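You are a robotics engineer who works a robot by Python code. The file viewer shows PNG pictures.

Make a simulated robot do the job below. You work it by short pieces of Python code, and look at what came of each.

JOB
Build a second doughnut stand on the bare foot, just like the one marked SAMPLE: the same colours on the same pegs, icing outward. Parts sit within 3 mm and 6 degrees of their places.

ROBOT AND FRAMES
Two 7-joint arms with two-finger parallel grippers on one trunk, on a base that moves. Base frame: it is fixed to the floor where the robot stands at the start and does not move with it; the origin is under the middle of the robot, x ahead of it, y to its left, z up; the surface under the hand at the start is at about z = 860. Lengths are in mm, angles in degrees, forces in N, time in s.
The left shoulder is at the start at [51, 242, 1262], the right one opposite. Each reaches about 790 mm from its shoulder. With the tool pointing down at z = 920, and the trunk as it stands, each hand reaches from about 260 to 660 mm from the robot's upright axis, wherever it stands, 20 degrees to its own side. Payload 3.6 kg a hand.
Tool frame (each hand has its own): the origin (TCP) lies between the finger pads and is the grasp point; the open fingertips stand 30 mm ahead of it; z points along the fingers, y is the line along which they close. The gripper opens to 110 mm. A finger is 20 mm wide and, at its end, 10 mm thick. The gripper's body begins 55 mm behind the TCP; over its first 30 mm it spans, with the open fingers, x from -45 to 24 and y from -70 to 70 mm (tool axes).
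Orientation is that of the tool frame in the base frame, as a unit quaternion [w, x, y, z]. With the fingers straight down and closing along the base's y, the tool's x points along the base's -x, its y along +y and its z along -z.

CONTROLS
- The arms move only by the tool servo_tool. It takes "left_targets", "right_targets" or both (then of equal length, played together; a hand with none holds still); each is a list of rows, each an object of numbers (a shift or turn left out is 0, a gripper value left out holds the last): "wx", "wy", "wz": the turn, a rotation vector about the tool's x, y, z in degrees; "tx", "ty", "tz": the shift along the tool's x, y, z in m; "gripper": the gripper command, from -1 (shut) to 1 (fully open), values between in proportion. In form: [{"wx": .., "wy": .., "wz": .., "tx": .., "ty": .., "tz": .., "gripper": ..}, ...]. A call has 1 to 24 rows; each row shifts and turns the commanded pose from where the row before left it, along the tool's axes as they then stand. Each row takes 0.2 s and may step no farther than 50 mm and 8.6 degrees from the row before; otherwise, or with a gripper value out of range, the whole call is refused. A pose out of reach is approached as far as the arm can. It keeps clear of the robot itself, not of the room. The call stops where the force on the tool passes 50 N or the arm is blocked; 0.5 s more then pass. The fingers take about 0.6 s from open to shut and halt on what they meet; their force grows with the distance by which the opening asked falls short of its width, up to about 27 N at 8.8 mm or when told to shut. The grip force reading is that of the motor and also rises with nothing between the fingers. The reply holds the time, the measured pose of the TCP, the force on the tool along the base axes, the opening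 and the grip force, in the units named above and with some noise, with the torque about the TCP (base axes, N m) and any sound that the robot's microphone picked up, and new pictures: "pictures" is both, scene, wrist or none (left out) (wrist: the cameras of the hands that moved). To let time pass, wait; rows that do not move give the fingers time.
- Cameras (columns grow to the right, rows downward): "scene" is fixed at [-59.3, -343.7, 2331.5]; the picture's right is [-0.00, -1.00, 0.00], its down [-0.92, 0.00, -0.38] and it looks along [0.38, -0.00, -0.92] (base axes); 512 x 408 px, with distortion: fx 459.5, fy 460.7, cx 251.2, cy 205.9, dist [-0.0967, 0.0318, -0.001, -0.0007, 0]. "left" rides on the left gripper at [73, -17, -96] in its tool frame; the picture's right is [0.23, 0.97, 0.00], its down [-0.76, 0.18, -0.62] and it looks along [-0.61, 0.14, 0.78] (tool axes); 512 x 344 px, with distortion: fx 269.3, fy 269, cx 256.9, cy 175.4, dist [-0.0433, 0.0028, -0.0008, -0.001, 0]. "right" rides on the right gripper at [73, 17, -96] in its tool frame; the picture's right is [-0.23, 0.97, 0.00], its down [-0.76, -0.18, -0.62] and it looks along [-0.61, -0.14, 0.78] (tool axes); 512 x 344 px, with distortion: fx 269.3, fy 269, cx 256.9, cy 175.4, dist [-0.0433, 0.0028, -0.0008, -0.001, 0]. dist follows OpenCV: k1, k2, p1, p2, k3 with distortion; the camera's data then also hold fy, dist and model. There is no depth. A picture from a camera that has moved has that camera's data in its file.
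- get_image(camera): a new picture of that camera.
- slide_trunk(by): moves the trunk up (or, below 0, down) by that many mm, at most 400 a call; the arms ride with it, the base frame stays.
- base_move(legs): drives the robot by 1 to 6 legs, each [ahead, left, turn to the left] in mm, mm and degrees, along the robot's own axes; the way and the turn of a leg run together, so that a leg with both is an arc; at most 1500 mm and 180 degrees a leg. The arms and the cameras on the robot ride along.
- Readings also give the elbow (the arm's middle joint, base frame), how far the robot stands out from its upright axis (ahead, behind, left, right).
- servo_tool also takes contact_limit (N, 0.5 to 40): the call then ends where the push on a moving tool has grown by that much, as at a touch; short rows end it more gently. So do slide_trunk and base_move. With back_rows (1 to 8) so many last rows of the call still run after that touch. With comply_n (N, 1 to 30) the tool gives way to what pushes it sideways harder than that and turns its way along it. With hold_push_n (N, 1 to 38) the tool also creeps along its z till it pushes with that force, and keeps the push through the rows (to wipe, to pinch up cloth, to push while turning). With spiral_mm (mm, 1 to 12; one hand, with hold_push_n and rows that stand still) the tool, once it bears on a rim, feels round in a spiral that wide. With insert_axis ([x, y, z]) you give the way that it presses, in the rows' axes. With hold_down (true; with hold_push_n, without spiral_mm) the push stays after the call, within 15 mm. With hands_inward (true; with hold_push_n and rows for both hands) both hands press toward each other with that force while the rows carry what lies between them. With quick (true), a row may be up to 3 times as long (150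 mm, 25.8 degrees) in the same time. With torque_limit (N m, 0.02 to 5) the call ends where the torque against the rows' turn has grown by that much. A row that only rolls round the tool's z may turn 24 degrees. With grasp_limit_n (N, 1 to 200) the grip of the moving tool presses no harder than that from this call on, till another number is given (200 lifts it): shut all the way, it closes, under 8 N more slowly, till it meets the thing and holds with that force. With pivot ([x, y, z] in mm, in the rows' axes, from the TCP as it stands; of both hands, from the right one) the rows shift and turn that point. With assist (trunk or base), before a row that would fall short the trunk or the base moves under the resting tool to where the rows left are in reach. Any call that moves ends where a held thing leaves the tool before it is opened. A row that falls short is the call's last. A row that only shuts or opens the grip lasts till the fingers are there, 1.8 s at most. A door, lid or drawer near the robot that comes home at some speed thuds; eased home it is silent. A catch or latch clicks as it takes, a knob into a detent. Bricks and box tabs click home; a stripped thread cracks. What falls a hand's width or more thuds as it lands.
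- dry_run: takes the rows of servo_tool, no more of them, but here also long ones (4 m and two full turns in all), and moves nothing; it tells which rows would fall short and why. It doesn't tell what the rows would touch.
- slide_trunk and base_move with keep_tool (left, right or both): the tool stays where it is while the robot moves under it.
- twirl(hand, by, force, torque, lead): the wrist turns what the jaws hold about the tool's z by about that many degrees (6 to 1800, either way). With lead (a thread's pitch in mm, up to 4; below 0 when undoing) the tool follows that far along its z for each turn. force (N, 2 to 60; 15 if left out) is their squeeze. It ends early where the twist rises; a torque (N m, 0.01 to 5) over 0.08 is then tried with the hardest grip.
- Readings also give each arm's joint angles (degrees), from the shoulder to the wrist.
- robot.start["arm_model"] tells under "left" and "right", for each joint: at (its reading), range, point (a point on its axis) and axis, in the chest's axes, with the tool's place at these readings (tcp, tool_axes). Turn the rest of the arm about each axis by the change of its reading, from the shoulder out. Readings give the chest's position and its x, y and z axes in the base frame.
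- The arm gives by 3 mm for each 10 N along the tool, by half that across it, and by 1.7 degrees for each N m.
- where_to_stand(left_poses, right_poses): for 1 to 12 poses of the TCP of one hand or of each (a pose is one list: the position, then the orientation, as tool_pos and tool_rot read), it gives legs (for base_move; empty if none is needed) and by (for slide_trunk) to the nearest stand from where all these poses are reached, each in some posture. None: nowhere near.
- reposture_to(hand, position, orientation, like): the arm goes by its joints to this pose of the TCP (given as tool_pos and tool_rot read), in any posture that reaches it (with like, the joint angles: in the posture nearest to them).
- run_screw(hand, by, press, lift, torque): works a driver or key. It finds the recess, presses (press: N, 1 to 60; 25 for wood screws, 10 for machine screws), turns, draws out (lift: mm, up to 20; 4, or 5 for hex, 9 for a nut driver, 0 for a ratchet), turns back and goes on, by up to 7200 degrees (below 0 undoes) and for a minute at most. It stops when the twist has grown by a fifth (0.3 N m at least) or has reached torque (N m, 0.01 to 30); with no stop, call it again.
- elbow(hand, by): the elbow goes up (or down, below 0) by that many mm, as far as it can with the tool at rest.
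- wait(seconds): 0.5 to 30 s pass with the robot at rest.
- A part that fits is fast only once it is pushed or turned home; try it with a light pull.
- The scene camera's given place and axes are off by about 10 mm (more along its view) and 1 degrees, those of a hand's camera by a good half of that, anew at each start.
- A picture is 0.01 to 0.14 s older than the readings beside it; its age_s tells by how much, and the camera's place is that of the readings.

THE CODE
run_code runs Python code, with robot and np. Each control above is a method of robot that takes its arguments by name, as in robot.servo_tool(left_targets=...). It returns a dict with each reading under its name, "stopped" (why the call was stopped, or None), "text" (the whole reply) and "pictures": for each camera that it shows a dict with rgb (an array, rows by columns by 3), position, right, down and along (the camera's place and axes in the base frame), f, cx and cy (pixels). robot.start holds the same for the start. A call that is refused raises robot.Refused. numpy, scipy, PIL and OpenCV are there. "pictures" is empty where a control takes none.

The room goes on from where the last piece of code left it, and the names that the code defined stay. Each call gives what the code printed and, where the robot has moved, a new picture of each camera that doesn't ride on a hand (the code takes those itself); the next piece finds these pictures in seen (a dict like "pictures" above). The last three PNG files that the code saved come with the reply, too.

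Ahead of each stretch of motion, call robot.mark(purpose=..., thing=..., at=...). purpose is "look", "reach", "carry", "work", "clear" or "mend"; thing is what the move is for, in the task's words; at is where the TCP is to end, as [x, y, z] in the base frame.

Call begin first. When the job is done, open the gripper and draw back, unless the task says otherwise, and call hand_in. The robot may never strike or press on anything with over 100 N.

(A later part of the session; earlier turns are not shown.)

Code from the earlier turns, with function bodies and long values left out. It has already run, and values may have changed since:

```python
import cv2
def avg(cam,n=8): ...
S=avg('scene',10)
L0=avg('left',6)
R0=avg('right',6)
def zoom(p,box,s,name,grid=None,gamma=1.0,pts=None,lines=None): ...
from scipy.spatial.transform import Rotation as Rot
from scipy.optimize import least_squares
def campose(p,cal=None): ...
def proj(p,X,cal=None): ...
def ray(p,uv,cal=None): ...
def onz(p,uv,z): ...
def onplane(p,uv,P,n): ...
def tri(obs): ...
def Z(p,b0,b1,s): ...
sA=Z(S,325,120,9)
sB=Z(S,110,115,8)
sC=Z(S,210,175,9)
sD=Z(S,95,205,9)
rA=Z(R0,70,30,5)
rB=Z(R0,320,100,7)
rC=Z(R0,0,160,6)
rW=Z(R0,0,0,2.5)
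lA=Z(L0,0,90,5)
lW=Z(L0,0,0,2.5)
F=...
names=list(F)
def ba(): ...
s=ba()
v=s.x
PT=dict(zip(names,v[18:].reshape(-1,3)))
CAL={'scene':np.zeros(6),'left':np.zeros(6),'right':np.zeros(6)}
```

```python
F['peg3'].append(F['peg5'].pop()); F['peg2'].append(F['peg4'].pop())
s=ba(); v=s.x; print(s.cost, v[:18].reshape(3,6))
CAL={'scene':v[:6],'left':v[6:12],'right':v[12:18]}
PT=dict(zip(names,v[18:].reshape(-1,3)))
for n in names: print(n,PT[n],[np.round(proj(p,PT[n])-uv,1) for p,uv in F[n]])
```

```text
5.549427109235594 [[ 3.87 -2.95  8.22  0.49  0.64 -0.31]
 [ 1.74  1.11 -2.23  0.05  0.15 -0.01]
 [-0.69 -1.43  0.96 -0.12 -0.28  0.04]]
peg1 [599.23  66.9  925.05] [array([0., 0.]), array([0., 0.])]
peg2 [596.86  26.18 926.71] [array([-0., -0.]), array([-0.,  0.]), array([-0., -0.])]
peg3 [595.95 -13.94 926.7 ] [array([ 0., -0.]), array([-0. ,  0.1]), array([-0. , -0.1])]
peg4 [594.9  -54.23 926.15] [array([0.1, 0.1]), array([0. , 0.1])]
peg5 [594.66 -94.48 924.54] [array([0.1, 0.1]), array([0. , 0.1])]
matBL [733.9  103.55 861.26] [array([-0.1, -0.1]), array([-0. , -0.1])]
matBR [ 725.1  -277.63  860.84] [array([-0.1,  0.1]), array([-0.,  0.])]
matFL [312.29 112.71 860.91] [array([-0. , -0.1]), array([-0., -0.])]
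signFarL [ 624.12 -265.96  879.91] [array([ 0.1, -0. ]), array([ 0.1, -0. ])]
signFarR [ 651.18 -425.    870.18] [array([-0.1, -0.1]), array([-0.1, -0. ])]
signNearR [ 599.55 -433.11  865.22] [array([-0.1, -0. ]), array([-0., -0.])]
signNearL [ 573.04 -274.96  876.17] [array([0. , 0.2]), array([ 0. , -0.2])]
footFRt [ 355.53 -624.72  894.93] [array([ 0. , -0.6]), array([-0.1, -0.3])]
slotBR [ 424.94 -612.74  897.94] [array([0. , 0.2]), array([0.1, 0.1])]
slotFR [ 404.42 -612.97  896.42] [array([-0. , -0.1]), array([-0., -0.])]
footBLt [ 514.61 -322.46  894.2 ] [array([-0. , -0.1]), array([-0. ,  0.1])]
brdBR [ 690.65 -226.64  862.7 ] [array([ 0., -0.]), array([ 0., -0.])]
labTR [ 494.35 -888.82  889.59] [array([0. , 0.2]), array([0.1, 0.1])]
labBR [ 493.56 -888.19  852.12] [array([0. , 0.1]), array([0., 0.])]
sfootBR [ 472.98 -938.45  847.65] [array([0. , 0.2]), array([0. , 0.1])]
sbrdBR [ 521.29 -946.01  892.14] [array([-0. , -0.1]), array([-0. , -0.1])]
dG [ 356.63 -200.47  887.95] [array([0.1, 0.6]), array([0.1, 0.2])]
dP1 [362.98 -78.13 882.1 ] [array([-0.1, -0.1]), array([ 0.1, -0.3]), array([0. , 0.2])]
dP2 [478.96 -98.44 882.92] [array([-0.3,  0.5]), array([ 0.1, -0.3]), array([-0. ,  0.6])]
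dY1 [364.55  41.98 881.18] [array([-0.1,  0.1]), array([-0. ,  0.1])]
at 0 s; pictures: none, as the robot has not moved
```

```python
def P_(o,z): return onz(o[0],o[1],z)
print('foot top',[P_(o,896) for o in (rA(73,362),rA(1050,141),rA(1120,592),sC(1078,396))])
print('foot bot',[P_(o,856) for o in (rA(143,308),rA(1043,101))])
print('slot',[P_(o,896) for o in (rA(190,491),rA(222,545),rA(1038,317),rA(1048,383))])
print('sign',[P_(o,876) for o in (rA(876,775),rA(925,868),rA(1263,668),rA(1298,772))], [P_(o,856) for o in (rA(878,755),rA(1252,645))])
bR=PT['brdBR']; bL=P_(sB(185,455),862); print(bR,bL,P_(lA(1172,545),862))
e=PT['matBL']-PT['matBR']; e/=np.linalg.norm(e); n=np.cross(e,[0,0,1]); print(e,n)
for nm,o in dict(tl=sB(56,183),tr=sB(782,198),h1=sB(325,256),h2=sB(550,262),h3=sB(255,357),h4=sB(468,361),h5=sB(684,365),blk=sB(695,462),blk2=sB(747,462)).items():
    print(nm,onplane(*o,bR,n))
zt=onplane(*sB(782,198),bR,n)[2]
print(P_(sB(782,155),zt),P_(sB(62,143),zt))
print('tenon',P_(sB(335,178),zt),P_(sB(495,180),zt),P_(sB(330,122),zt+12),P_(sB(493,127),zt+12))
# sample
a=P_(sA(178,550),894); b=P_(sA(862,855),894); print('sample',a,b,np.linalg.norm(a-b))
es=(a-b)/np.linalg.norm(a-b); ns=np.cross(es,[0,0,1])
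for o,q in ((sA(355,170),a),(sA(366,140),a),(sA(1118,500),b),(sA(1128,463),b)):
    for z in (1000,1020,1040,1060):
        X=P_(o,z)-q; print(z,X@es,X@ns,X[2],np.hypot(X@ns,X[2]),np.degrees(np.arctan2(X@ns,X[2])))
print('foot',[( (P_(o,894)-a)@es,(P_(o,894)-a)@ns) for o in (sA(100,648),sA(248,332),sA(850,980))])
print('table back',P_(sB(1100,153),857),'front',P_(sC(600,1022),857))
```

```text
foot top [array([ 355.67, -624.09,  896.  ]), array([ 362.92, -319.07,  896.  ]), array([ 513.66, -322.48,  896.  ]), array([ 504.75, -629.37,  896.  ])]
foot bot [array([ 355.03, -620.07,  856.  ]), array([ 362.11, -318.47,  856.  ])]
slot [array([ 404.64, -613.3 ,  896.  ]), array([ 425.57, -614.15,  896.  ]), array([ 411.68, -331.73,  896.  ]), array([ 433.03, -332.66,  896.  ])]
sign [array([ 590.76, -430.26,  876.  ]), array([ 645.72, -423.43,  876.  ]), array([ 572.7 , -274.94,  876.  ]), array([ 627.71, -265.5 ,  876.  ])] [array([ 596.77, -431.82,  856.  ]), array([ 576.06, -275.8 ,  856.  ])]
[ 690.65 -226.64  862.7 ] [697.17  56.07 862.  ] [685.27  52.13 862.  ]
[0.02 1.   0.  ] [ 1.   -0.02  0.  ]
tl [ 697.15   55.06 1093.67]
tr [ 690.59 -229.04 1092.8 ]
h1 [ 694.93  -40.97 1040.94]
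h2 [ 692.84 -131.72 1039.7 ]
h3 [696.     5.21 954.88]
h4 [693.9  -85.68 955.16]
h5 [ 691.79 -177.35  955.68]
blk [ 691.88 -173.32  865.86]
blk2 [ 691.34 -196.57  866.99]
[ 710.01 -228.34 1092.8 ] [ 715.89   55.12 1092.8 ]
tenon [ 699.62  -54.23 1092.8 ] [ 698.64 -116.9  1092.8 ] [ 717.56  -52.94 1104.8 ] [ 715.18 -116.74 1104.8 ]
sample [ 646.93 -692.4   894.  ] [ 520.02 -945.27  894.  ] 282.934416577908
1000 -1.564444172840044 120.13804204030642 106.0 160.21594535275955 48.57744848547887
1020 -1.6312555787423024 106.54157934614938 126.0 165.00638814776792 40.216794491678364
1040 -1.6980669846445087 92.94511665199218 146.0 173.07453512707303 32.48125397385304
1060 -1.7648783905469148 79.3486539578351 166.0 183.98969776843555 25.54798333794852
1000 -0.6671182574399219 134.39947786933658 106.0 171.17014824889966 51.737383647524
1020 -0.7474739691878539 120.58775197442782 126.0 174.40586551560162 43.742641571634515
1040 -0.8278296809358945 106.77602607951911 146.00000000000023 180.8787432102905 36.17959658684092
1060 -0.9081853926837745 92.96430018461021 166.0 190.2586689452397 29.249956220157472
1000 -22.256617340754648 120.1742343973133 106.0 160.24308600679282 48.586010191856445
1020 -17.740465830051512 106.57722541295772 126.0 165.02940639996376 40.226244728687455
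1040 -13.22431431934822 92.9802164286019 146.0 173.09338706926286 32.49105487914933
1060 -8.70816280864498 79.38320744424601 166.0 184.00460218194596 25.55769068161066
1000 -21.285874423549703 136.7498150886744 105.99999999999977 173.02170940892532 52.21937047877597
1020 -16.78437538052005 122.90261302441324 126.0 176.01435250634725 44.28703825480058
1040 -12.282876337490698 109.05541096015197 146.0 182.23359366397744 36.75807153843455
1060 -7.78137729446089 95.2082088958906 166.0 191.36510403196175 29.836143353421136
foot [(np.float64(11.380743927407497), np.float64(-52.449842201285925)), (np.float64(10.690938980068388), np.float64(102.26111619179926)), (np.float64(-294.7942801996331), np.float64(-50.37504280900634))]
table back [ 857.65 -353.36  857.  ] front [ 278.51 -447.98  857.  ]
at 0 s; pictures: none, as the robot has not moved
```

```python
zoom(S,(0,0,280,170),5,'s.png',20,0.7)
zoom(S,(0,250,400,408),3.6,'l.png',20,0.55)
def q_(R): 
    q=Rot.from_matrix(R).as_quat(); return [float(q[3]),float(q[0]),float(q[1]),float(q[2])]
def R_(q): return Rot.from_quat([q[1],q[2],q[3],q[0]]).as_matrix()
def ori(z,x):
    z=np.array(z,float); z/=np.linalg.norm(z); x=np.array(x,float); x=x-z*(x@z); x/=np.linalg.norm(x); return np.array([x,np.cross(z,x),z]).T
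def pose(p,R): return [float(a) for a in p]+q_(R)
s15,c15=np.sin(np.radians(15)),np.cos(np.radians(15))
up=np.array([s15,0,c15]); inn=np.array([c15,0,-s15])
for xs in (1,-1):
    A=[pose([703,-86,1075],ori([0,0,-1],[0,xs,0])),pose([703,-86,1150],ori([0,0,-1],[0,xs,0])),pose([470,-472,1075],ori(-up,[0,xs,0])),pose([485,-472,1130],ori(-up,[0,xs,0]))]
    print(xs,'R',robot.where_to_stand(right_poses=A)['text'])
    print(xs,'L',robot.where_to_stand(left_poses=A)['text'])
A=[pose([598,66,930],ori([0,0,-1],[-1,0,0])),pose([595,-94,930],ori([0,0,-1],[-1,0,0]))]+[pose([365,y,975],ori(inn,[-1,0,0])) for y in (-382,-562)]
print(robot.where_to_stand(right_poses=A)['text'])
print(robot.where_to_stand(left_poses=A)['text'])
print(robot.where_to_stand(left_poses=[pose([610,-349,890],ori([0,0,-1],[0,1,0]))])['text'])
```

```text
1 R legs: [[75.0, -75.0, 0.0], [0.0, 0.0, 30.0]]
by: -100.0
1 L legs: [[75.0, -150.0, 0.0], [0.0, 0.0, -60.0]]
by: 0.0
-1 R legs: [[75.0, -75.0, 0.0], [0.0, 0.0, 30.0]]
by: -100.0
-1 L legs: [[75.0, -150.0, 0.0], [0.0, 0.0, -60.0]]
by: 0.0
legs: [[0.0, 0.0, 30.0]]
by: -100.0
legs: [[-75.0, -225.0, 0.0], [0.0, 0.0, -30.0]]
by: -200.0
legs: [[0.0, -225.0, 0.0], [0.0, 0.0, -30.0]]
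by: -200.0
at 0 s; pictures: scene, s.png, l.png
```

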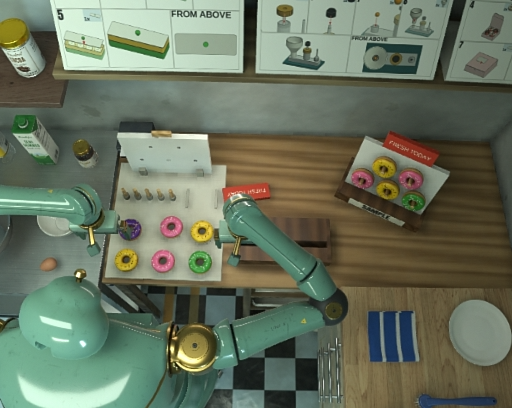

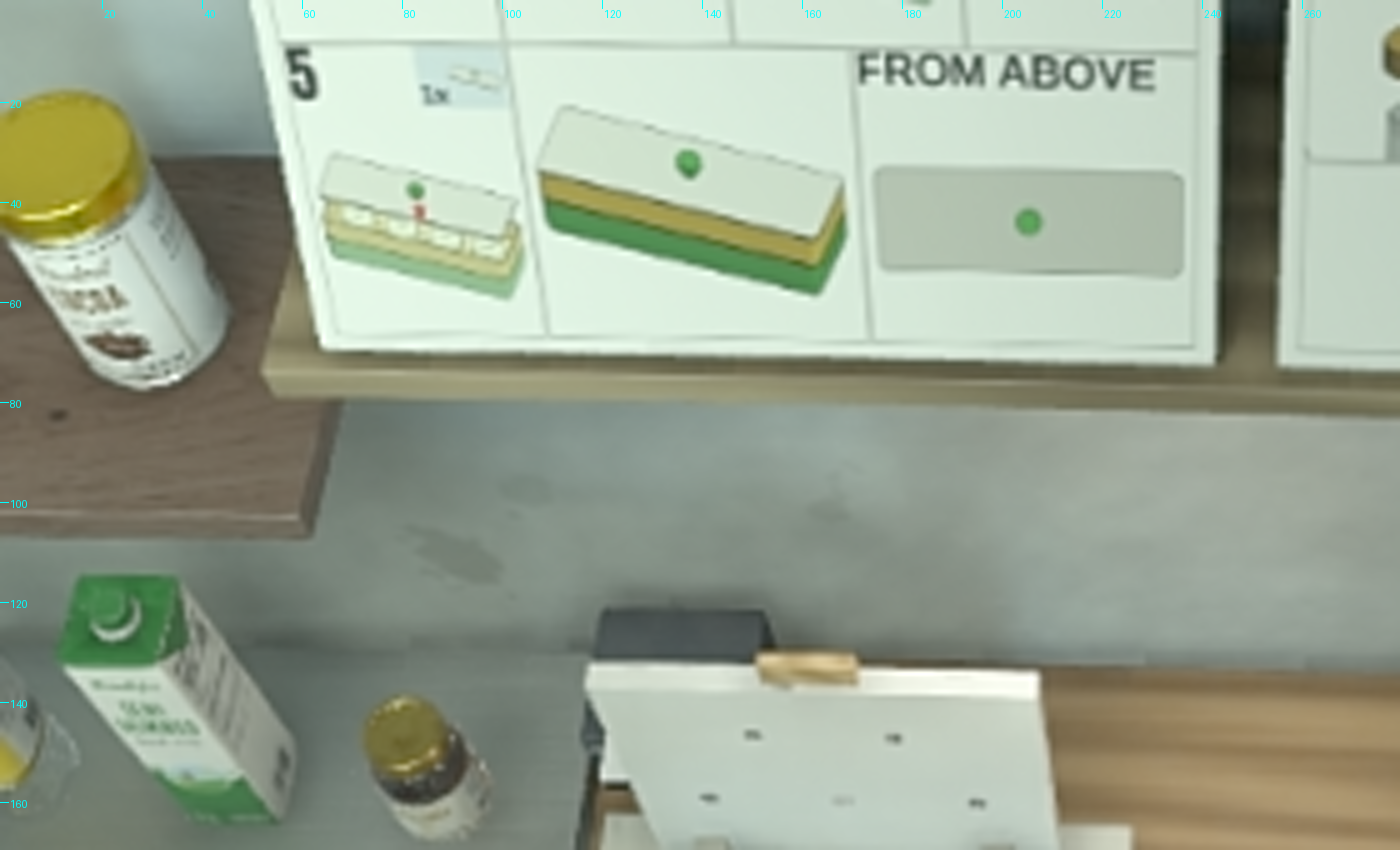

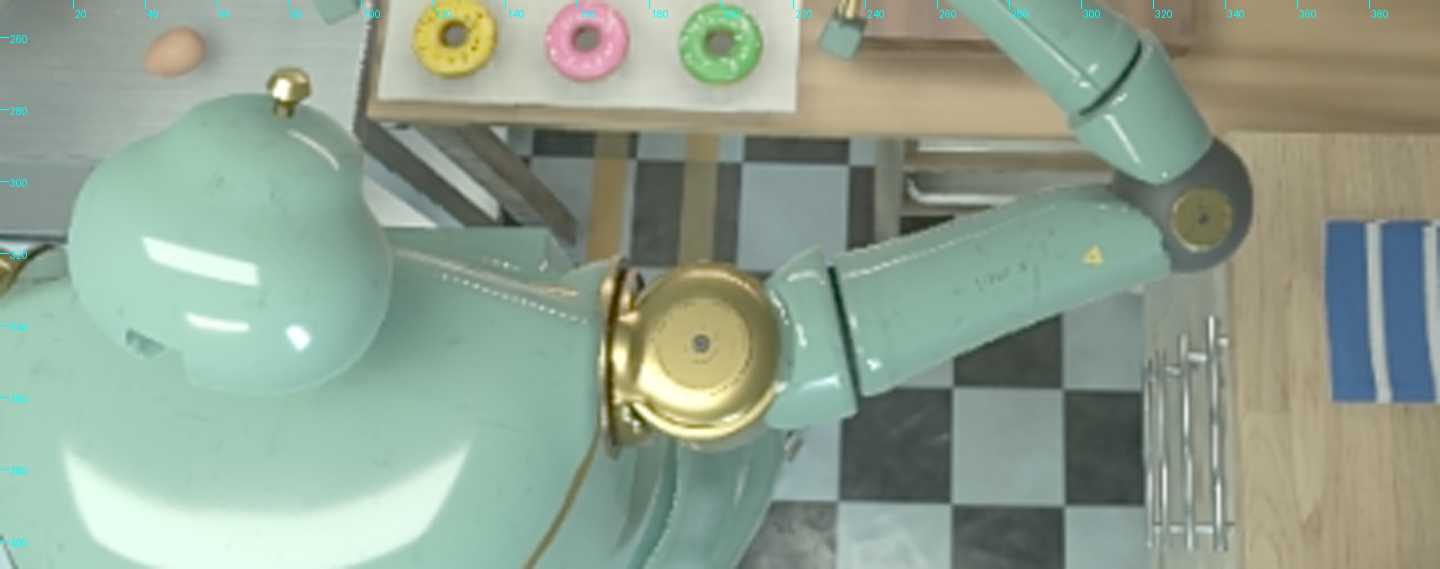

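```python
sE=Z(S,0,0,5); sF=Z(S,0,250,3.6)
W=np.array([858,-353,857.]); 
for yy in (40,60): 
    X=onplane(*sE(1255,yy),W,n); print('shelf back',X,'front',P_(sE(1255,385),X[2]),P_(sE(262,368),X[2]),P_(sE(297,245),X[2]))
X=onplane(*sE(200,155),W,n); print('left shelf',X,P_(sE(310,517),X[2]))
print('leg',P_(sF(575,243),0),P_(sF(530,225),0))
for z in (200,300,400): print('base',z,P_(sF(545,228),z),P_(sF(400,228),z),P_(sF(785,440),z),P_(sF(735,565),z),P_(sF(800,440),z))
print('counter',P_(sF(1228,135),857),P_(sF(1243,560),857),P_(sF(1222,545),780),P_(sF(1143,295),0),P_(sF(1146,560),0))
print('cabinet',P_(sF(880,235),0),P_(sF(880,140),700),P_(sF(915,145),750),P_(sF(915,195),400))
AM=robot.start['arm_model']
def fk(h,q,full=False):
    m=AM[h]; T=np.eye(4); pts=[]
    for i in range(7):
        p=np.array(m['point'][i]); pts.append(T[:3,:3]@p+T[:3,3])
        R=Rot.from_rotvec(np.array(m['axis'][i])*np.radians(q[i]-m['at'][i])).as_matrix(); A=np.eye(4);A[:3,:3]=R;A[:3,3]=p-R@p; T=T@A
    P=T[:3,:3]@np.array(m['tcp'])+T[:3,3]; R=T[:3,:3]@np.array(m['tool_axes']).T
    return (P,R,np.array(pts)) if full else (P,R)
for h in AM:
    for q in ([0,0,0,0,0,0,0],[0,0,0,90,0,0,0],[0,0,0,90,0,90,0],[0,0,0,90,0,164,0]):
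        P,R,pts=fk(h,q,True); print(h,q,P,R[:,2],R[:,0],pts[3],pts[5])
print(robot.dry_run(right_targets=[{'tx':-0.37,'ty':0.25,'tz':0.1},{'wz':90}])['text'])
print(robot.dry_run(right_targets=[{'tx':-0.37,'ty':0.25,'tz':0.1,'wz':-90}])['text'])
```

```text
shelf back [ 857.84 -359.85 1461.11] front [ 638.16 -359.19 1461.11] [ 650.96  111.71 1461.11] [ 725.9   108.16 1461.11]
shelf back [ 857.84 -360.   1447.75] front [ 648.85 -359.37 1447.75] [ 661.85  118.81 1447.75] [ 737.95  115.21 1447.75]
left shelf [ 871.26  221.62 1372.57] [ 628.73  116.64 1372.57]
leg [323.4   82.84   0.  ] [347.89 147.74   0.  ]
base 200 [309.71  85.57 200.  ] [307.77 272.57 200.  ] [  52.09 -226.94  200.  ] [ -92.28 -170.07  200.  ] [  52.12 -245.29  200.  ]
base 300 [292.62  65.19 300.  ] [290.77 243.38 300.  ] [  47.12 -232.61  300.  ] [ -90.45 -178.43  300.  ] [  47.15 -250.1   300.  ]
base 400 [275.53  44.81 400.  ] [273.77 214.2  400.  ] [  42.16 -238.29  400.  ] [ -88.62 -186.78  400.  ] [  42.18 -254.92  400.  ]
counter [ 280.63 -658.75  857.  ] [ -79.63 -646.82  857.  ] [ -68.22 -644.74  780.  ] [ 251.77 -705.89    0.  ] [ -92.74 -692.86    0.  ]
cabinet [ 336.02 -342.1     0.  ] [ 312.66 -343.52  700.  ] [ 296.5  -377.35  750.  ] [ 315.3  -383.68  400.  ]
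left [0, 0, 0, 0, 0, 0, 0] [  20.03  241.76 -789.88] [ 0. -0. -1.] [-1. -0. -0.] [  48.83  241.86 -311.81] [  19.93  241.75 -599.85]
left [0, 0, 0, 90, 0, 0, 0] [ 526.91  241.91 -340.62] [1. 0. 0.] [ 0. -0. -1.] [  48.83  241.86 -311.81] [ 336.87  241.84 -340.71]
left [0, 0, 0, 90, 0, 90, 0] [ 384.33  324.28 -176.2 ] [0.25 0.43 0.87] [ 0.87 -0.5   0.  ] [  48.83  241.86 -311.81] [ 336.87  241.84 -340.71]
left [0, 0, 0, 90, 0, 164, 0] [ 247.44  403.31 -295.51] [-0.47  0.85  0.24] [ 0.24 -0.14  0.96] [  48.83  241.86 -311.81] [ 336.87  241.84 -340.71]
right [0, 0, 0, 0, 0, 0, 0] [  19.67 -241.76 -789.75] [ 0. -0. -1.] [-1. -0. -0.] [  48.77 -241.58 -311.68] [  19.68 -241.67 -599.73]
right [0, 0, 0, 90, 0, 0, 0] [ 526.84 -241.65 -340.75] [1. 0. 0.] [ 0. -0. -1.] [  48.77 -241.58 -311.68] [ 336.82 -241.6  -340.75]
right [0, 0, 0, 90, 0, 90, 0] [ 384.41 -323.91 -176.23] [ 0.25 -0.43  0.87] [0.87 0.5  0.  ] [  48.77 -241.58 -311.68] [ 336.82 -241.6  -340.75]
right [0, 0, 0, 90, 0, 164, 0] [ 247.5  -403.06 -295.37] [-0.47 -0.85  0.24] [0.24 0.14 0.96] [  48.77 -241.58 -311.68] [ 336.82 -241.6  -340.75]
right hand would fall short: row 1, 2 (row 1: the arm is stretched; short by 70.0 mm and 0.0 degrees; no clear posture reaches the last pose from here; it does with the base 100.0 mm ahead and 0.0 to the left and the trunk moved by -150.0; with assist the robot looks for a place from which the rows are in reach)
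right hand would fall short: row 1 (row 1: the arm is stretched; short by 68.0 mm and 13.0 degrees; no clear posture reaches the last pose from here; it does with the base 100.0 mm ahead and 0.0 to the left and the trunk moved by -150.0; with assist the robot looks for a place from which the rows are in reach)
at 0 s; pictures: scene
```

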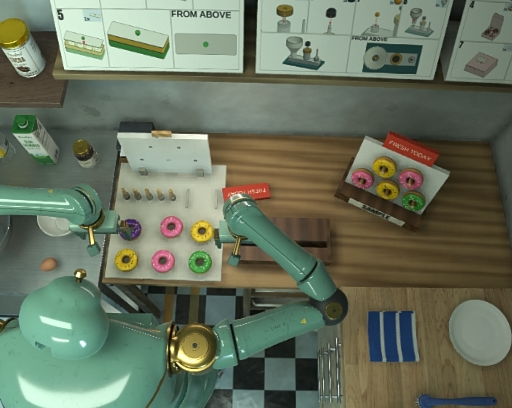

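```python
ST=robot.start
def cur(h,r=None):
    r=r or ST; return np.array(r[h+'_tool_pos'],float),R_(r[h+'_tool_rot'])
def row(p0,R0_,p1,R1,g=None):
    t=R0_.T@(np.array(p1)-p0)/1000; w=np.degrees(Rot.from_matrix(R0_.T@R1).as_rotvec())
    d=dict(tx=float(t[0]),ty=float(t[1]),tz=float(t[2]),wx=float(w[0]),wy=float(w[1]),wz=float(w[2]))
    if g is not None: d['gripper']=float(g)
    return d
import time
t0=time.time()
p,R=cur('right')
for z in (1125,1000,900):
    for x in (620,660,700,740,780):
        print(z,x,robot.dry_run(right_targets=[row(p,R,[x,-242,z],R)])['text'][:260])
print(time.time()-t0)
```

```text
1125 620 every row is in reach
1125 660 right hand would fall short: row 1 (row 1: the arm is stretched; short by 9.0 mm and 0.0 degrees; the last pose is in reach with the trunk moved by -50.0 mm; with assist the robot looks for a place from which the rows are in reach)
1125 700 right hand would fall short: row 1 (row 1: the arm is stretched; short by 52.0 mm and 0.0 degrees; no clear posture reaches the last pose from here; it does with the base 100.0 mm ahead and 0.0 to the left; it does with the tool turned by [0.0, -30.0, 0.0] deg
1125 740 right hand would fall short: row 1 (row 1: the arm is stretched; short by 94.0 mm and 0.0 degrees; no clear posture reaches the last pose from here; it does with the base 200.0 mm ahead and 0.0 to the left; with assist the robot looks for a place from which th
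1125 780 right hand would fall short: row 1 (row 1: the arm is stretched; short by 136.0 mm and 0.0 degrees; no clear posture reaches the last pose from here; it does with the base 200.0 mm ahead and 0.0 to the left; with assist the robot looks for a place from which t
1000 620 every row is in reach
1000 660 right hand would fall short: row 1 (row 1: the arm is stretched; short by 11.0 mm and 0.0 degrees; the last pose is in reach with the trunk moved by -50.0 mm; with assist the robot looks for a place from which the rows are in reach)
1000 700 right hand would fall short: row 1 (row 1: the arm is stretched; short by 56.0 mm and 0.0 degrees; the last pose is in reach with the trunk moved by -200.0 mm; with assist the robot looks for a place from which the rows are in reach)
1000 740 right hand would fall short: row 1 (row 1: the arm is stretched; short by 98.0 mm and 0.0 degrees; no clear posture reaches the last pose from here; it does with the base 100.0 mm ahead and 0.0 to the left and the trunk moved by -150.0; with assist the robot l
1000 780 right hand would fall short: row 1 (row 1: the arm is stretched; short by 140.0 mm and 0.0 degrees; no clear posture reaches the last pose from here; it does with the base 200.0 mm ahead and 0.0 to the left; with assist the robot looks for a place from which t
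900 620 every row is in reach
900 660 right hand would fall short: row 1 (row 1: the arm is stretched; short by 34.0 mm and 0.0 degrees; the last pose is in reach with the trunk moved by -200.0 mm; with assist the robot looks for a place from which the rows are in reach)
900 700 right hand would fall short: row 1 (row 1: the arm is stretched; short by 77.0 mm and 0.0 degrees; the last pose is in reach with the trunk moved by -150.0 mm; with assist the robot looks for a place from which the rows are in reach)
900 740 right hand would fall short: row 1 (row 1: the arm is stretched; short by 119.0 mm and 0.0 degrees; the last pose is in reach with the trunk moved by -250.0 mm; with assist the robot looks for a place from which the rows are in reach)
900 780 right hand would fall short: row 1 (row 1: the arm is stretched; short by 161.0 mm and 0.0 degrees; no clear posture reaches the last pose from here; it does with the base 100.0 mm ahead and 0.0 to the left and the trunk moved by -300.0; with assist the robot 
6.471547842025757
at 0 s; pictures: scene
```

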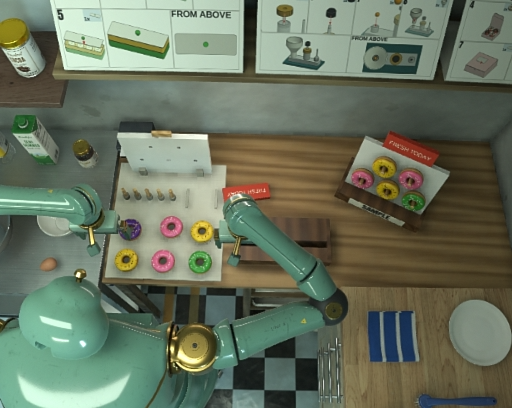

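```python
def Rz(a): return Rot.from_euler('z',a,degrees=True).as_matrix()
def Rax(ax,a): ax=np.array(ax,float); return Rot.from_rotvec(ax/np.linalg.norm(ax)*np.radians(a)).as_matrix()
C0=np.array(robot.start['chest position']); CA0=np.array(robot.start['chest axes']).T
def chest_for(bx,by,hd,dz=0):
    return Rz(hd)@(C0+np.array([-0.36*dz,0,dz]))+np.array([bx,by,0]), Rz(hd)@CA0
def ik(h,ch,P,R,q0,w=0.02):
    c,A=ch; Pc=A.T@(np.array(P)-c); Rc=A.T@R; rg=np.array(AM[h]['range']); q0=np.clip(q0,rg[:,0]+1.01,rg[:,1]-1.01)
    def f(q):
        p,r=fk(h,q); m=np.maximum(0,np.maximum(q-(rg[:,1]-20),(rg[:,0]+20)-q))
        return np.r_[p-Pc,3*np.degrees(Rot.from_matrix(r@Rc.T).as_rotvec()),w*(q-q0),0.03*m]
    s=least_squares(f,q0,bounds=(rg[:,0]+1,rg[:,1]-1),max_nfev=40)
    el=A@fk(h,s.x,True)[2][3]+c
    return s.x,np.linalg.norm(s.fun[:6]),el
from scipy.spatial.transform import Slerp
def sim(h,ch,q,keys,verbose=True):
    c,A=ch; p,r=fk(h,q); p=A@p+c; r=A@r
    for nm,P,R in keys:
        P=np.array(P,float); sl=Slerp([0,1],Rot.from_matrix([r,R])); worst=0
        for t in np.linspace(0,1,6)[1:]:
            q,e,el=ik(h,ch,p+(P-p)*t,sl(t).as_matrix(),q); worst=max(worst,e)
        if verbose: print('%10s'%nm,np.round(q),'err %.1f worst %.1f'%(e,worst),'elbow',np.round(el))
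        p,r=P,R
    return q
qL=np.array(AM['left']['at']); qR=np.array(AM['right']['at'])
stand=(10,-250,-25); ch=chest_for(*stand)
def wts(stand,h,ps):
    bx,by,hd=stand
    A=[pose(Rz(-hd)@(np.array(P,float)-[bx,by,0]),Rz(-hd)@R) for _,P,R in ps]
    return robot.where_to_stand(**{h+'_poses':A})['text'].replace('\n',' ')
def pit(a): return np.array([np.cos(np.radians(a)),0,-np.sin(np.radians(a))])
for xs in (1,-1):
    K=[('bpick',[703,-86,1075],ori([0,0,-1],[0,xs,0])),('blift',[703,-86,1140],ori([0,0,-1],[0,xs,0])),('babove',[485,-472,1130],ori(-up,[0,xs,0])),('bplace',[470,-472,1075],ori(-up,[0,xs,0]))]
    print(xs,wts(stand,'left',K)); sim('left',ch,qL,K)
for th in (0,20,30,40):
  for cs in (-1,1):
    Rp=ori(pit(90+th),cs*pit(th)); Ri=ori(pit(15+th),cs*pit(th-75))
    K=[('pk1',[598,67,935],Rp),('in3',[365,-382,985],Ri),('pk5',[595,-94,935],Rp),('in5',[365,-562,985],Ri),('d',[360,42,893],Rp),('in2',[385,-517,1065],Ri)]
    print(th,cs,wts(stand,'left',K)); 
    if th in (20,30): sim('left',ch,qL,K)
```

```text
1 legs: [[0.0, 0.0, -30.0]] by: 0.0
     bpick [  88.   51.  -77.   62.  122. -117.  -15.] err 0.0 worst 0.0 elbow [ 452.   57. 1243.]
     blift [  97.   50.  -78.   60.  130. -127.  -10.] err 0.0 worst 0.0 elbow [ 454.   52. 1274.]
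    babove [  99.    2.  -86.   52.  148. -123.   30.] err 0.0 worst 0.0 elbow [ 434. -202. 1285.]
    bplace [  92.    3.  -86.   58.  139. -116.   29.] err 0.0 worst 0.0 elbow [ 439. -194. 1250.]
-1 legs: [[0.0, 0.0, -30.0]] by: 0.0
     bpick [ 111.   48. -121.   62.  137.  -95.  152.] err 0.0 worst 0.0 elbow [ 451.   50. 1310.]
     blift [ 120.   47. -124.   60.  145. -103.  154.] err 0.0 worst 0.0 elbow [ 445.   45. 1343.]
    babove [ 121.    5. -127.   69.  163.  -77.  171.] err 47.9 worst 47.9 elbow [ 423. -173. 1381.]
    bplace [ 117.    2. -131.   70.  163.  -72.  171.] err 36.4 worst 45.6 elbow [ 424. -189. 1361.]
0 -1 legs: [[0.0, 0.0, -30.0]] by: 0.0
0 1 legs: [[0.0, 0.0, -30.0]] by: 0.0
20 -1 legs: [[-75.0, 150.0, 0.0], [0.0, 0.0, -60.0]] by: 0.0
       pk1 [  86.   67. -107.   65.  137. -101.   51.] err 0.0 worst 0.0 elbow [ 407.  136. 1230.]
       in3 [  27.    1.  -69.  115.   34. -163.  146.] err 0.0 worst 4.6 elbow [ 267. -124.  976.]
       pk5 [  47.   41.  -30.   71.  124. -150.   98.] err 0.0 worst 0.0 elbow [ 407.   45. 1096.]
       in5 [  62.  -22.  -90.   68.   58. -140.  159.] err 6.0 worst 6.0 elbow [ 311. -282. 1111.]
         d [ 37.  93. -76. 123. 106. -74.  73.] err 0.0 worst 6.8 elbow [ 302.  226. 1257.]
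       in2 [ 111.  -22. -119.   86.  105. -113.  171.] err 6.5 worst 6.5 elbow [ 347. -295. 1327.]
20 1 legs: [[0.0, 0.0, -15.0]] by: 0.0
       pk1 [  65.   67.  -75.   65.  130. -113. -122.] err 0.0 worst 0.0 elbow [ 395.  142. 1195.]
       in3 [  91.   -5. -121.  115.  106. -148.   31.] err 0.0 worst 0.0 elbow [ 416. -229. 1227.]
       pk5 [  77.   53.  -90.   71.  132. -107. -105.] err 0.0 worst 0.0 elbow [ 439.   73. 1198.]
       in5 [  62.  -22.  -90.   68.   59. -140.  -21.] err 5.9 worst 5.9 elbow [ 311. -282. 1112.]
         d [  51.   93.  -90.  123.  106.  -75. -107.] err 0.0 worst 0.0 elbow [ 299.  228. 1254.]
       in2 [  93.  -16. -104.   86.  101. -143.    1.] err 0.0 worst 0.0 elbow [ 377. -277. 1243.]
30 -1 legs: [] by: -200.0
       pk1 [  82.   59. -104.   49.  148. -117.   51.] err 0.0 worst 0.0 elbow [ 428.  100. 1211.]
       in3 [  23.   -2.  -60.  116.   38. -163.  138.] err 0.0 worst 0.0 elbow [ 242. -134.  971.]
       pk5 [  66.   -5.   67.   56.    4. -160.   48.] err 0.0 worst 17.8 elbow [ 412. -172. 1120.]
       in5 [  65.  -22.  -87.   67.   67. -136.  156.] err 0.4 worst 14.1 elbow [ 318. -285. 1125.]
         d [ 12.  89. -48. 115. 120. -87.  71.] err 0.0 worst 2.9 elbow [ 312.  220. 1235.]
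       in2 [ 105.  -16. -111.   86.  105. -117.  168.] err 0.0 worst 0.1 elbow [ 374. -277. 1303.]
30 1 legs: [] by: -200.0
       pk1 [  66.   59.  -72.   49.  138. -131. -119.] err 0.0 worst 0.0 elbow [ 417.  105. 1179.]
       in3 [  85.    3. -111.  117.  102. -146.   19.] err 0.0 worst 0.0 elbow [ 433. -191. 1199.]
       pk5 [  71.   46.  -77.   56.  141. -127. -100.] err 0.0 worst 0.0 elbow [ 444.   41. 1171.]
       in5 [  70.  -22.  -92.   67.   73. -134.  -21.] err 0.2 worst 0.2 elbow [ 326. -289. 1142.]
         d [  45.   89.  -82.  115.  120.  -86. -109.] err 0.0 worst 0.0 elbow [ 314.  219. 1238.]
       in2 [  92.  -13.  -99.   87.  102. -137.   -7.] err 0.0 worst 0.0 elbow [ 388. -266. 1242.]
40 -1 legs: [[0.0, 0.0, -15.0]] by: -200.0
40 1 legs: [[0.0, 0.0, -15.0]] by: -200.0
at 0 s; pictures: scene
```

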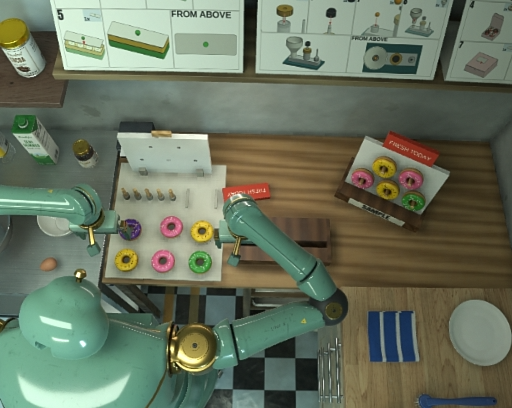

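```python
for stand in ((20,-50,25),(0,-30,30)):
    ch=chest_for(*stand); print('STAND',stand)
    for xs in (1,-1):
        K=[('bpick',[703,-86,1075],ori([0,0,-1],[0,xs,0])),('blift',[703,-86,1140],ori([0,0,-1],[0,xs,0])),('babove',[485,-472,1130],ori(-up,[0,xs,0])),('bplace',[470,-472,1075],ori(-up,[0,xs,0]))]
        print(xs,wts(stand,'right',K)); sim('right',ch,qR,K)
    for th in (0,):
      for cs in (-1,1):
        Rp=ori(pit(90+th),cs*pit(th)); Ri=ori(pit(15+th),cs*pit(th-75))
        K=[('pk1',[598,67,935],Rp),('pre3',[310,-382,995],Ri),('in3',[365,-382,975],Ri),('pk5',[595,-94,935],Rp),('in5',[365,-562,975],Ri),('d',[360,42,893],Rp),('in2',[385,-517,1055],Ri),('d',[360,-200,893],Rp)]
        print(th,cs,wts(stand,'right',K),[wts(stand,'right',[k]) for k in K]); sim('right',ch,qR,K)
```

```text
STAND (20, -50, 25)
1 legs: [[75.0, -75.0, 0.0]] by: 0.0
     bpick [  96.   35.  -91.   56.  126. -109.  171.] err 0.0 worst 0.0 elbow [ 481. -272. 1265.]
     blift [ 115.   31. -121.   54.  147. -102.  164.] err 0.0 worst 0.0 elbow [ 471. -259. 1343.]
    babove [  90.  104.  -76.  100.  157. -146.  171.] err 0.1 worst 24.2 elbow [ 258. -547. 1273.]
    bplace [  77.  108.  -78.  104.  141. -121.  153.] err 0.0 worst 0.0 elbow [ 242. -551. 1288.]
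-1 legs: [[75.0, -75.0, 0.0]] by: 0.0
     bpick [  76.   28.  -45.   56.  108. -139.    3.] err 0.0 worst 0.0 elbow [ 474. -247. 1191.]
     blift [  86.   29.  -52.   54.  120. -146.   10.] err 0.0 worst 0.0 elbow [ 481. -247. 1236.]
    babove [  79.  105.  -69.  100.  155. -140.  -14.] err 0.0 worst 0.0 elbow [ 256. -547. 1286.]
    bplace [  82.  107.  -81.  104.  141. -123.  -25.] err 0.0 worst 0.0 elbow [ 242. -551. 1281.]
0 -1 legs: [[0.0, 75.0, 0.0], [0.0, 0.0, 15.0]] by: 0.0 ['legs: [] by: -200.0', 'legs: [] by: 0.0', 'legs: [] by: 0.0', 'legs: [] by: 0.0', 'legs: [] by: 0.0', 'legs: [] by: 0.0', 'legs: [] by: 0.0', 'legs: [] by: 0.0']
       pk1 [  69.   15.  -65.   60.   96. -111.  100.] err 0.0 worst 0.0 elbow [ 448. -180. 1136.]
      pre3 [ -65.   75.  -34.  140.  -35. -131.  171.] err 33.1 worst 41.0 elbow [ 218. -551. 1205.]
       in3 [ -65.   78.  -23.  136.  -30. -121.  171.] err 25.0 worst 31.6 elbow [ 242. -548. 1211.]
       pk5 [  50.   38.  -45.   88.   98. -124.  101.] err 0.0 worst 17.9 elbow [ 422. -324. 1094.]
       in5 [  88.  146. -143.  117.  -84.  -42.  171.] err 26.5 worst 26.5 elbow [  22. -524. 1268.]
         d [  50.   23.  -75.  111.   92. -123.  146.] err 0.0 worst 41.4 elbow [ 406. -243. 1057.]
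       in2 [  72.  146. -131.  131.  -74.  -46.  171.] err 12.9 worst 70.8 elbow [  38. -521. 1340.]
         d [ 33.  72. -69. 139.  77. -94. 121.] err 0.0 worst 46.5 elbow [ 352. -480. 1158.]
0 1 legs: [] by: 0.0 ['legs: [] by: -200.0', 'legs: [] by: 0.0', 'legs: [] by: 0.0', 'legs: [] by: 0.0', 'legs: [] by: 0.0', 'legs: [] by: 0.0', 'legs: [] by: 0.0', 'legs: [] by: 0.0']
       pk1 [  60.   10.  -46.   60.   84. -123.  -80.] err 0.0 worst 0.0 elbow [ 425. -164. 1101.]
      pre3 [ -24.   89.  -85.  140.  -19. -149.   20.] err 0.0 worst 41.0 elbow [ 287. -535. 1230.]
       in3 [ -18.   92.  -78.  137.  -22. -130.   10.] err 0.0 worst 0.0 elbow [ 300. -531. 1242.]
       pk5 [  56.   42.  -55.   88.  100. -116.  -80.] err 0.0 worst 17.9 elbow [ 433. -334. 1117.]
       in5 [  34.  105. -135.  109.  -40. -112.   34.] err 0.0 worst 0.0 elbow [ 257. -545. 1303.]
         d [  44.   21.  -67.  111.   92. -131.  -33.] err 0.0 worst 41.4 elbow [ 384. -242. 1034.]
       in2 [   4.  118. -108.  128.  -37. -114.   33.] err 0.0 worst 70.7 elbow [ 284. -513. 1382.]
         d [-63. 146.   7. 139.  45. -40. -24.] err 0.0 worst 46.4 elbow [ 470. -296. 1333.]
STAND (0, -30, 30)
1 legs: [[75.0, -75.0, 0.0]] by: 0.0
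     bpick [  94.   45.  -86.   58.  124. -112.  170.] err 0.0 worst 0.0 elbow [ 475. -264. 1257.]
     blift [ 115.   41. -117.   56.  143. -105.  164.] err 0.0 worst 0.0 elbow [ 468. -254. 1335.]
    babove [  80.  111.  -72.   94.  152. -138.  158.] err 0.0 worst 7.2 elbow [ 249. -514. 1293.]
    bplace [  83.  113.  -84.   98.  140. -123.  148.] err 0.0 worst 0.0 elbow [ 235. -518. 1284.]
-1 legs: [[75.0, -75.0, 0.0]] by: 0.0
     bpick [  73.   37.  -41.   59.  109. -140.    2.] err 0.0 worst 0.0 elbow [ 469. -237. 1187.]
     blift [  85.   39.  -51.   56.  122. -146.    8.] err 0.0 worst 0.0 elbow [ 477. -240. 1235.]
    babove [  78.  111.  -71.   94.  152. -137.  -23.] err 0.0 worst 0.0 elbow [ 248. -514. 1295.]
    bplace [  84.  113.  -84.   98.  140. -123.  -32.] err 0.0 worst 0.0 elbow [ 234. -518. 1283.]
0 -1 legs: [] by: 0.0 ['legs: [] by: -200.0', 'legs: [] by: 0.0', 'legs: [] by: 0.0', 'legs: [] by: 0.0', 'legs: [] by: 0.0', 'legs: [] by: 0.0', 'legs: [] by: 0.0', 'legs: [] by: 0.0']
       pk1 [  66.   26.  -63.   67.   98. -111.  100.] err 0.0 worst 0.0 elbow [ 450. -181. 1133.]
      pre3 [  49.  119. -146.  143.  -49.  -93.  171.] err 42.0 worst 45.3 elbow [ 209. -513. 1343.]
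       in3 [  59.  114. -146.  138.  -42.  -93.  171.] err 24.1 worst 37.6 elbow [ 222. -518. 1308.]
       pk5 [ 77.  57. -89.  90. 106. -90.  91.] err 0.0 worst 10.1 elbow [ 449. -332. 1200.]
       in5 [  85.  146. -143.  113.  -77.  -45.  171.] err 38.3 worst 38.3 elbow [  44. -501. 1280.]
         d [  56.   35.  -81.  116.   92. -111.  145.] err 0.0 worst 46.9 elbow [ 428. -239. 1093.]
       in2 [  69.  146. -132.  128.  -67.  -51.  171.] err 27.3 worst 61.7 elbow [  62. -495. 1351.]
         d [ 24.  83. -64. 139.  73. -81. 115.] err 0.0 worst 29.9 elbow [ 348. -462. 1206.]
0 1 legs: [] by: 0.0 ['legs: [] by: -200.0', 'legs: [] by: 0.0', 'legs: [] by: 0.0', 'legs: [] by: 0.0', 'legs: [] by: 0.0', 'legs: [] by: 0.0', 'legs: [] by: 0.0', 'legs: [] by: 0.0']
       pk1 [  56.   18.  -39.   67.   86. -127.  -79.] err 0.0 worst 0.0 elbow [ 421. -160. 1088.]
      pre3 [ -22.   91.  -91.  136.   -3. -163.   42.] err 0.1 worst 45.3 elbow [ 311. -490. 1239.]
       in3 [ -17.   94.  -85.  133.  -14. -138.   25.] err 0.0 worst 0.0 elbow [ 323. -484. 1255.]
       pk5 [  49.   50.  -47.   90.  100. -115.  -84.] err 0.0 worst 10.0 elbow [ 421. -325. 1118.]
       in5 [  37.  102. -146.  102.  -31. -120.   47.] err 0.1 worst 0.1 elbow [ 279. -504. 1290.]
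         d [  48.   33.  -72.  116.   92. -120.  -35.] err 0.0 worst 46.9 elbow [ 408. -243. 1066.]
       in2 [  12.  117. -119.  122.  -36. -115.   40.] err 0.0 worst 61.8 elbow [ 285. -478. 1379.]
         d [-59. 146.  -7. 139.  26. -33. -10.] err 0.0 worst 29.9 elbow [ 465. -245. 1349.]
at 0 s; pictures: scene
```

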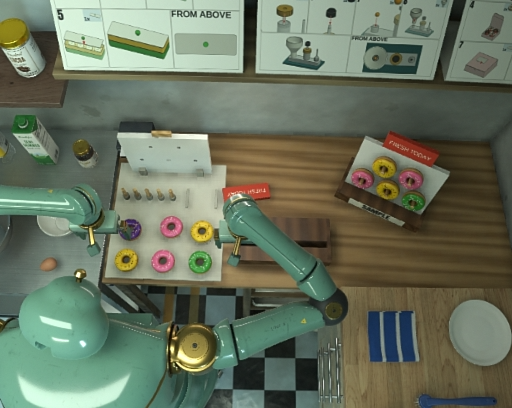

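```python
def dry(h,keys,stand=(0,0,0),r=None):
    bx,by,hd=stand; p,R=cur(h,r); rows=[]
    for k in keys:
        P=Rz(-hd)@(np.array(k[1],float)-[bx,by,0]); Q=Rz(-hd)@k[2]
        rows.append(row(p,R,P,Q)); p,R=P,Q
    try: o=robot.dry_run(**{h+'_targets':rows})
    except robot.Refused as e: return 'REFUSED '+str(e)
    return o['text']
o=robot.dry_run(right_targets=[{'tz':0.01}]); print(o.keys())
Rb=ori([0,0,-1],[0,-1,0]); Rb2=ori(-up,[0,-1,0])
KB=[('babv',[703,-86,1150],Rb),('bpick',[703,-86,1075],Rb),('blift',[703,-86,1130],Rb),('babove',[485,-472,1130],Rb2),('bplace',[470,-472,1075],Rb2),('babove',[490,-472,1150],Rb2)]
for stand in ((10,80,20),(10,0,22),(0,60,25),(10,140,20)):
    print('STAND',stand)
    for yaw in (0,-90):
      for cs in (-1,1):
        Rp=Rz(yaw*cs)@ori(pit(90),cs*pit(0)); Ri=ori(pit(15),cs*pit(-75))
        K=KB+[('pk1a',[595,-94,1020],Rp),('pk1',[595,-94,935],Rp),('pk1a',[595,-94,1020],Rp),('pre3',[330,-382,990],Ri),('in3',[365,-382,975],Ri),('pre3',[310,-382,995],Ri),('pk1a',[598,67,1020],Rp),('pre3',[330,-382,990],Ri),('in5',[365,-562,975],Ri)]
        print(yaw,cs,Rp[:,0],dry('right',K,stand)[:300])
```

```text
dict_keys(['stopped', 'text', 'every row is in reach', 'pictures'])
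STAND (10, 80, 20)
0 -1 [-1.  0. -0.] right hand would fall short: row 10, 12, 13, 14, 15 (row 10: joint 7 at its end (1 is at the shoulder); short by 10.0 mm and 2.0 degrees; another posture of the arm reaches the last pose; with assist the robot looks for a place from which the rows are in reach)
0 1 [1. 0. 0.] right hand would fall short: row 13, 14 (row 13: joint 4 at its end (1 is at the shoulder); short by 426.0 mm and 60.0 degrees; another posture of the arm reaches the last pose; with assist the robot looks for a place from which the rows are in reach)
-90 -1 [-0. -1. -0.] right hand would fall short: row 10, 12, 13 (row 10: joint 2 at its end (1 is at the shoulder); short by 79.0 mm and 22.0 degrees; another posture of the arm reaches the last pose; with assist the robot looks for a place from which the rows are in reach)
-90 1 [ 0. -1.  0.] right hand would fall short: row 10, 11, 12, 13, 14, 15 (row 10: joint 4 at its end (1 is at the shoulder); short by 194.0 mm and 56.0 degrees; another posture of the arm reaches the last pose; with assist the robot looks for a place from which the rows are in reach)
STAND (10, 0, 22)
0 -1 [-1.  0. -0.] right hand would fall short: row 10, 11, 12, 13, 14, 15 (row 10: joint 4 at its end (1 is at the shoulder); short by 214.0 mm and 40.0 degrees; another posture of the arm reaches the last pose; with assist the robot looks for a place from which the rows are in reach)
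0 1 [1. 0. 0.] right hand would fall short: row 10, 11, 12, 13, 14, 15 (row 10: joint 4 at its end (1 is at the shoulder); short by 214.0 mm and 40.0 degrees; another posture of the arm reaches the last pose; with assist the robot looks for a place from which the rows are in reach)
-90 -1 [-0. -1. -0.] right hand would fall short: row 10, 11, 12, 13, 14, 15 (row 10: joint 4 at its end (1 is at the shoulder); short by 182.0 mm and 52.0 degrees; another posture of the arm reaches the last pose; with assist the robot looks for a place from which the rows are in reach)
-90 1 [ 0. -1.  0.] right hand would fall short: row 10, 11, 12, 13, 14, 15 (row 10: joint 4 at its end (1 is at the shoulder); short by 207.0 mm and 59.0 degrees; another posture of the arm reaches the last pose; with assist the robot looks for a place from which the rows are in reach)
STAND (0, 60, 25)
0 -1 [-1.  0. -0.] right hand would fall short: row 10, 12, 13, 14, 15 (row 10: joint 4 at its end (1 is at the shoulder); short by 183.0 mm and 35.0 degrees; another posture of the arm reaches the last pose; with assist the robot looks for a place from which the rows are in reach)
0 1 [1. 0. 0.] right hand would fall short: row 10, 13, 14 (row 10: joint 4 at its end (1 is at the shoulder); short by 183.0 mm and 35.0 degrees; another posture of the arm reaches the last pose; with assist the robot looks for a place from which the rows are in reach)
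-90 -1 [-0. -1. -0.] right hand would fall short: row 10, 12, 13, 14, 15 (row 10: joint 2 at its end (1 is at the shoulder); short by 98.0 mm and 28.0 degrees; another posture of the arm reaches the last pose; with assist the robot looks for a place from which the rows are in reach)
-90 1 [ 0. -1.  0.] right hand would fall short: row 10, 11, 12, 13, 14, 15 (row 10: joint 4 at its end (1 is at the shoulder); short by 203.0 mm and 58.0 degrees; another posture of the arm reaches the last pose; with assist the robot looks for a place from which the rows are in reach)
STAND (10, 140, 20)
0 -1 [-1.  0. -0.] right hand would fall short: row 10, 11, 12, 13 (row 10: joint 2 at its end (1 is at the shoulder); short by 82.0 mm and 16.0 degrees; another posture of the arm reaches the last pose; with assist the robot looks for a place from which the rows are in reach)
0 1 [1. 0. 0.] right hand would fall short: row 10, 13 (row 10: joint 2 at its end (1 is at the shoulder); short by 82.0 mm and 16.0 degrees; another posture of the arm reaches the last pose; with assist the robot looks for a place from which the rows are in reach)
-90 -1 [-0. -1. -0.] right hand would fall short: row 13, 14 (row 13: joint 2, 5 at its end (1 is at the shoulder); short by 162.0 mm and 34.0 degrees; another posture of the arm reaches the last pose; with assist the robot looks for a place from which the rows are in reach)
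-90 1 [ 0. -1.  0.] right hand would fall short: row 13, 14 (row 13: joint 4 at its end (1 is at the shoulder); short by 400.0 mm and 83.0 degrees; another posture of the arm reaches the last pose; with assist the robot looks for a place from which the rows are in reach)
at 0 s; pictures: scene
```

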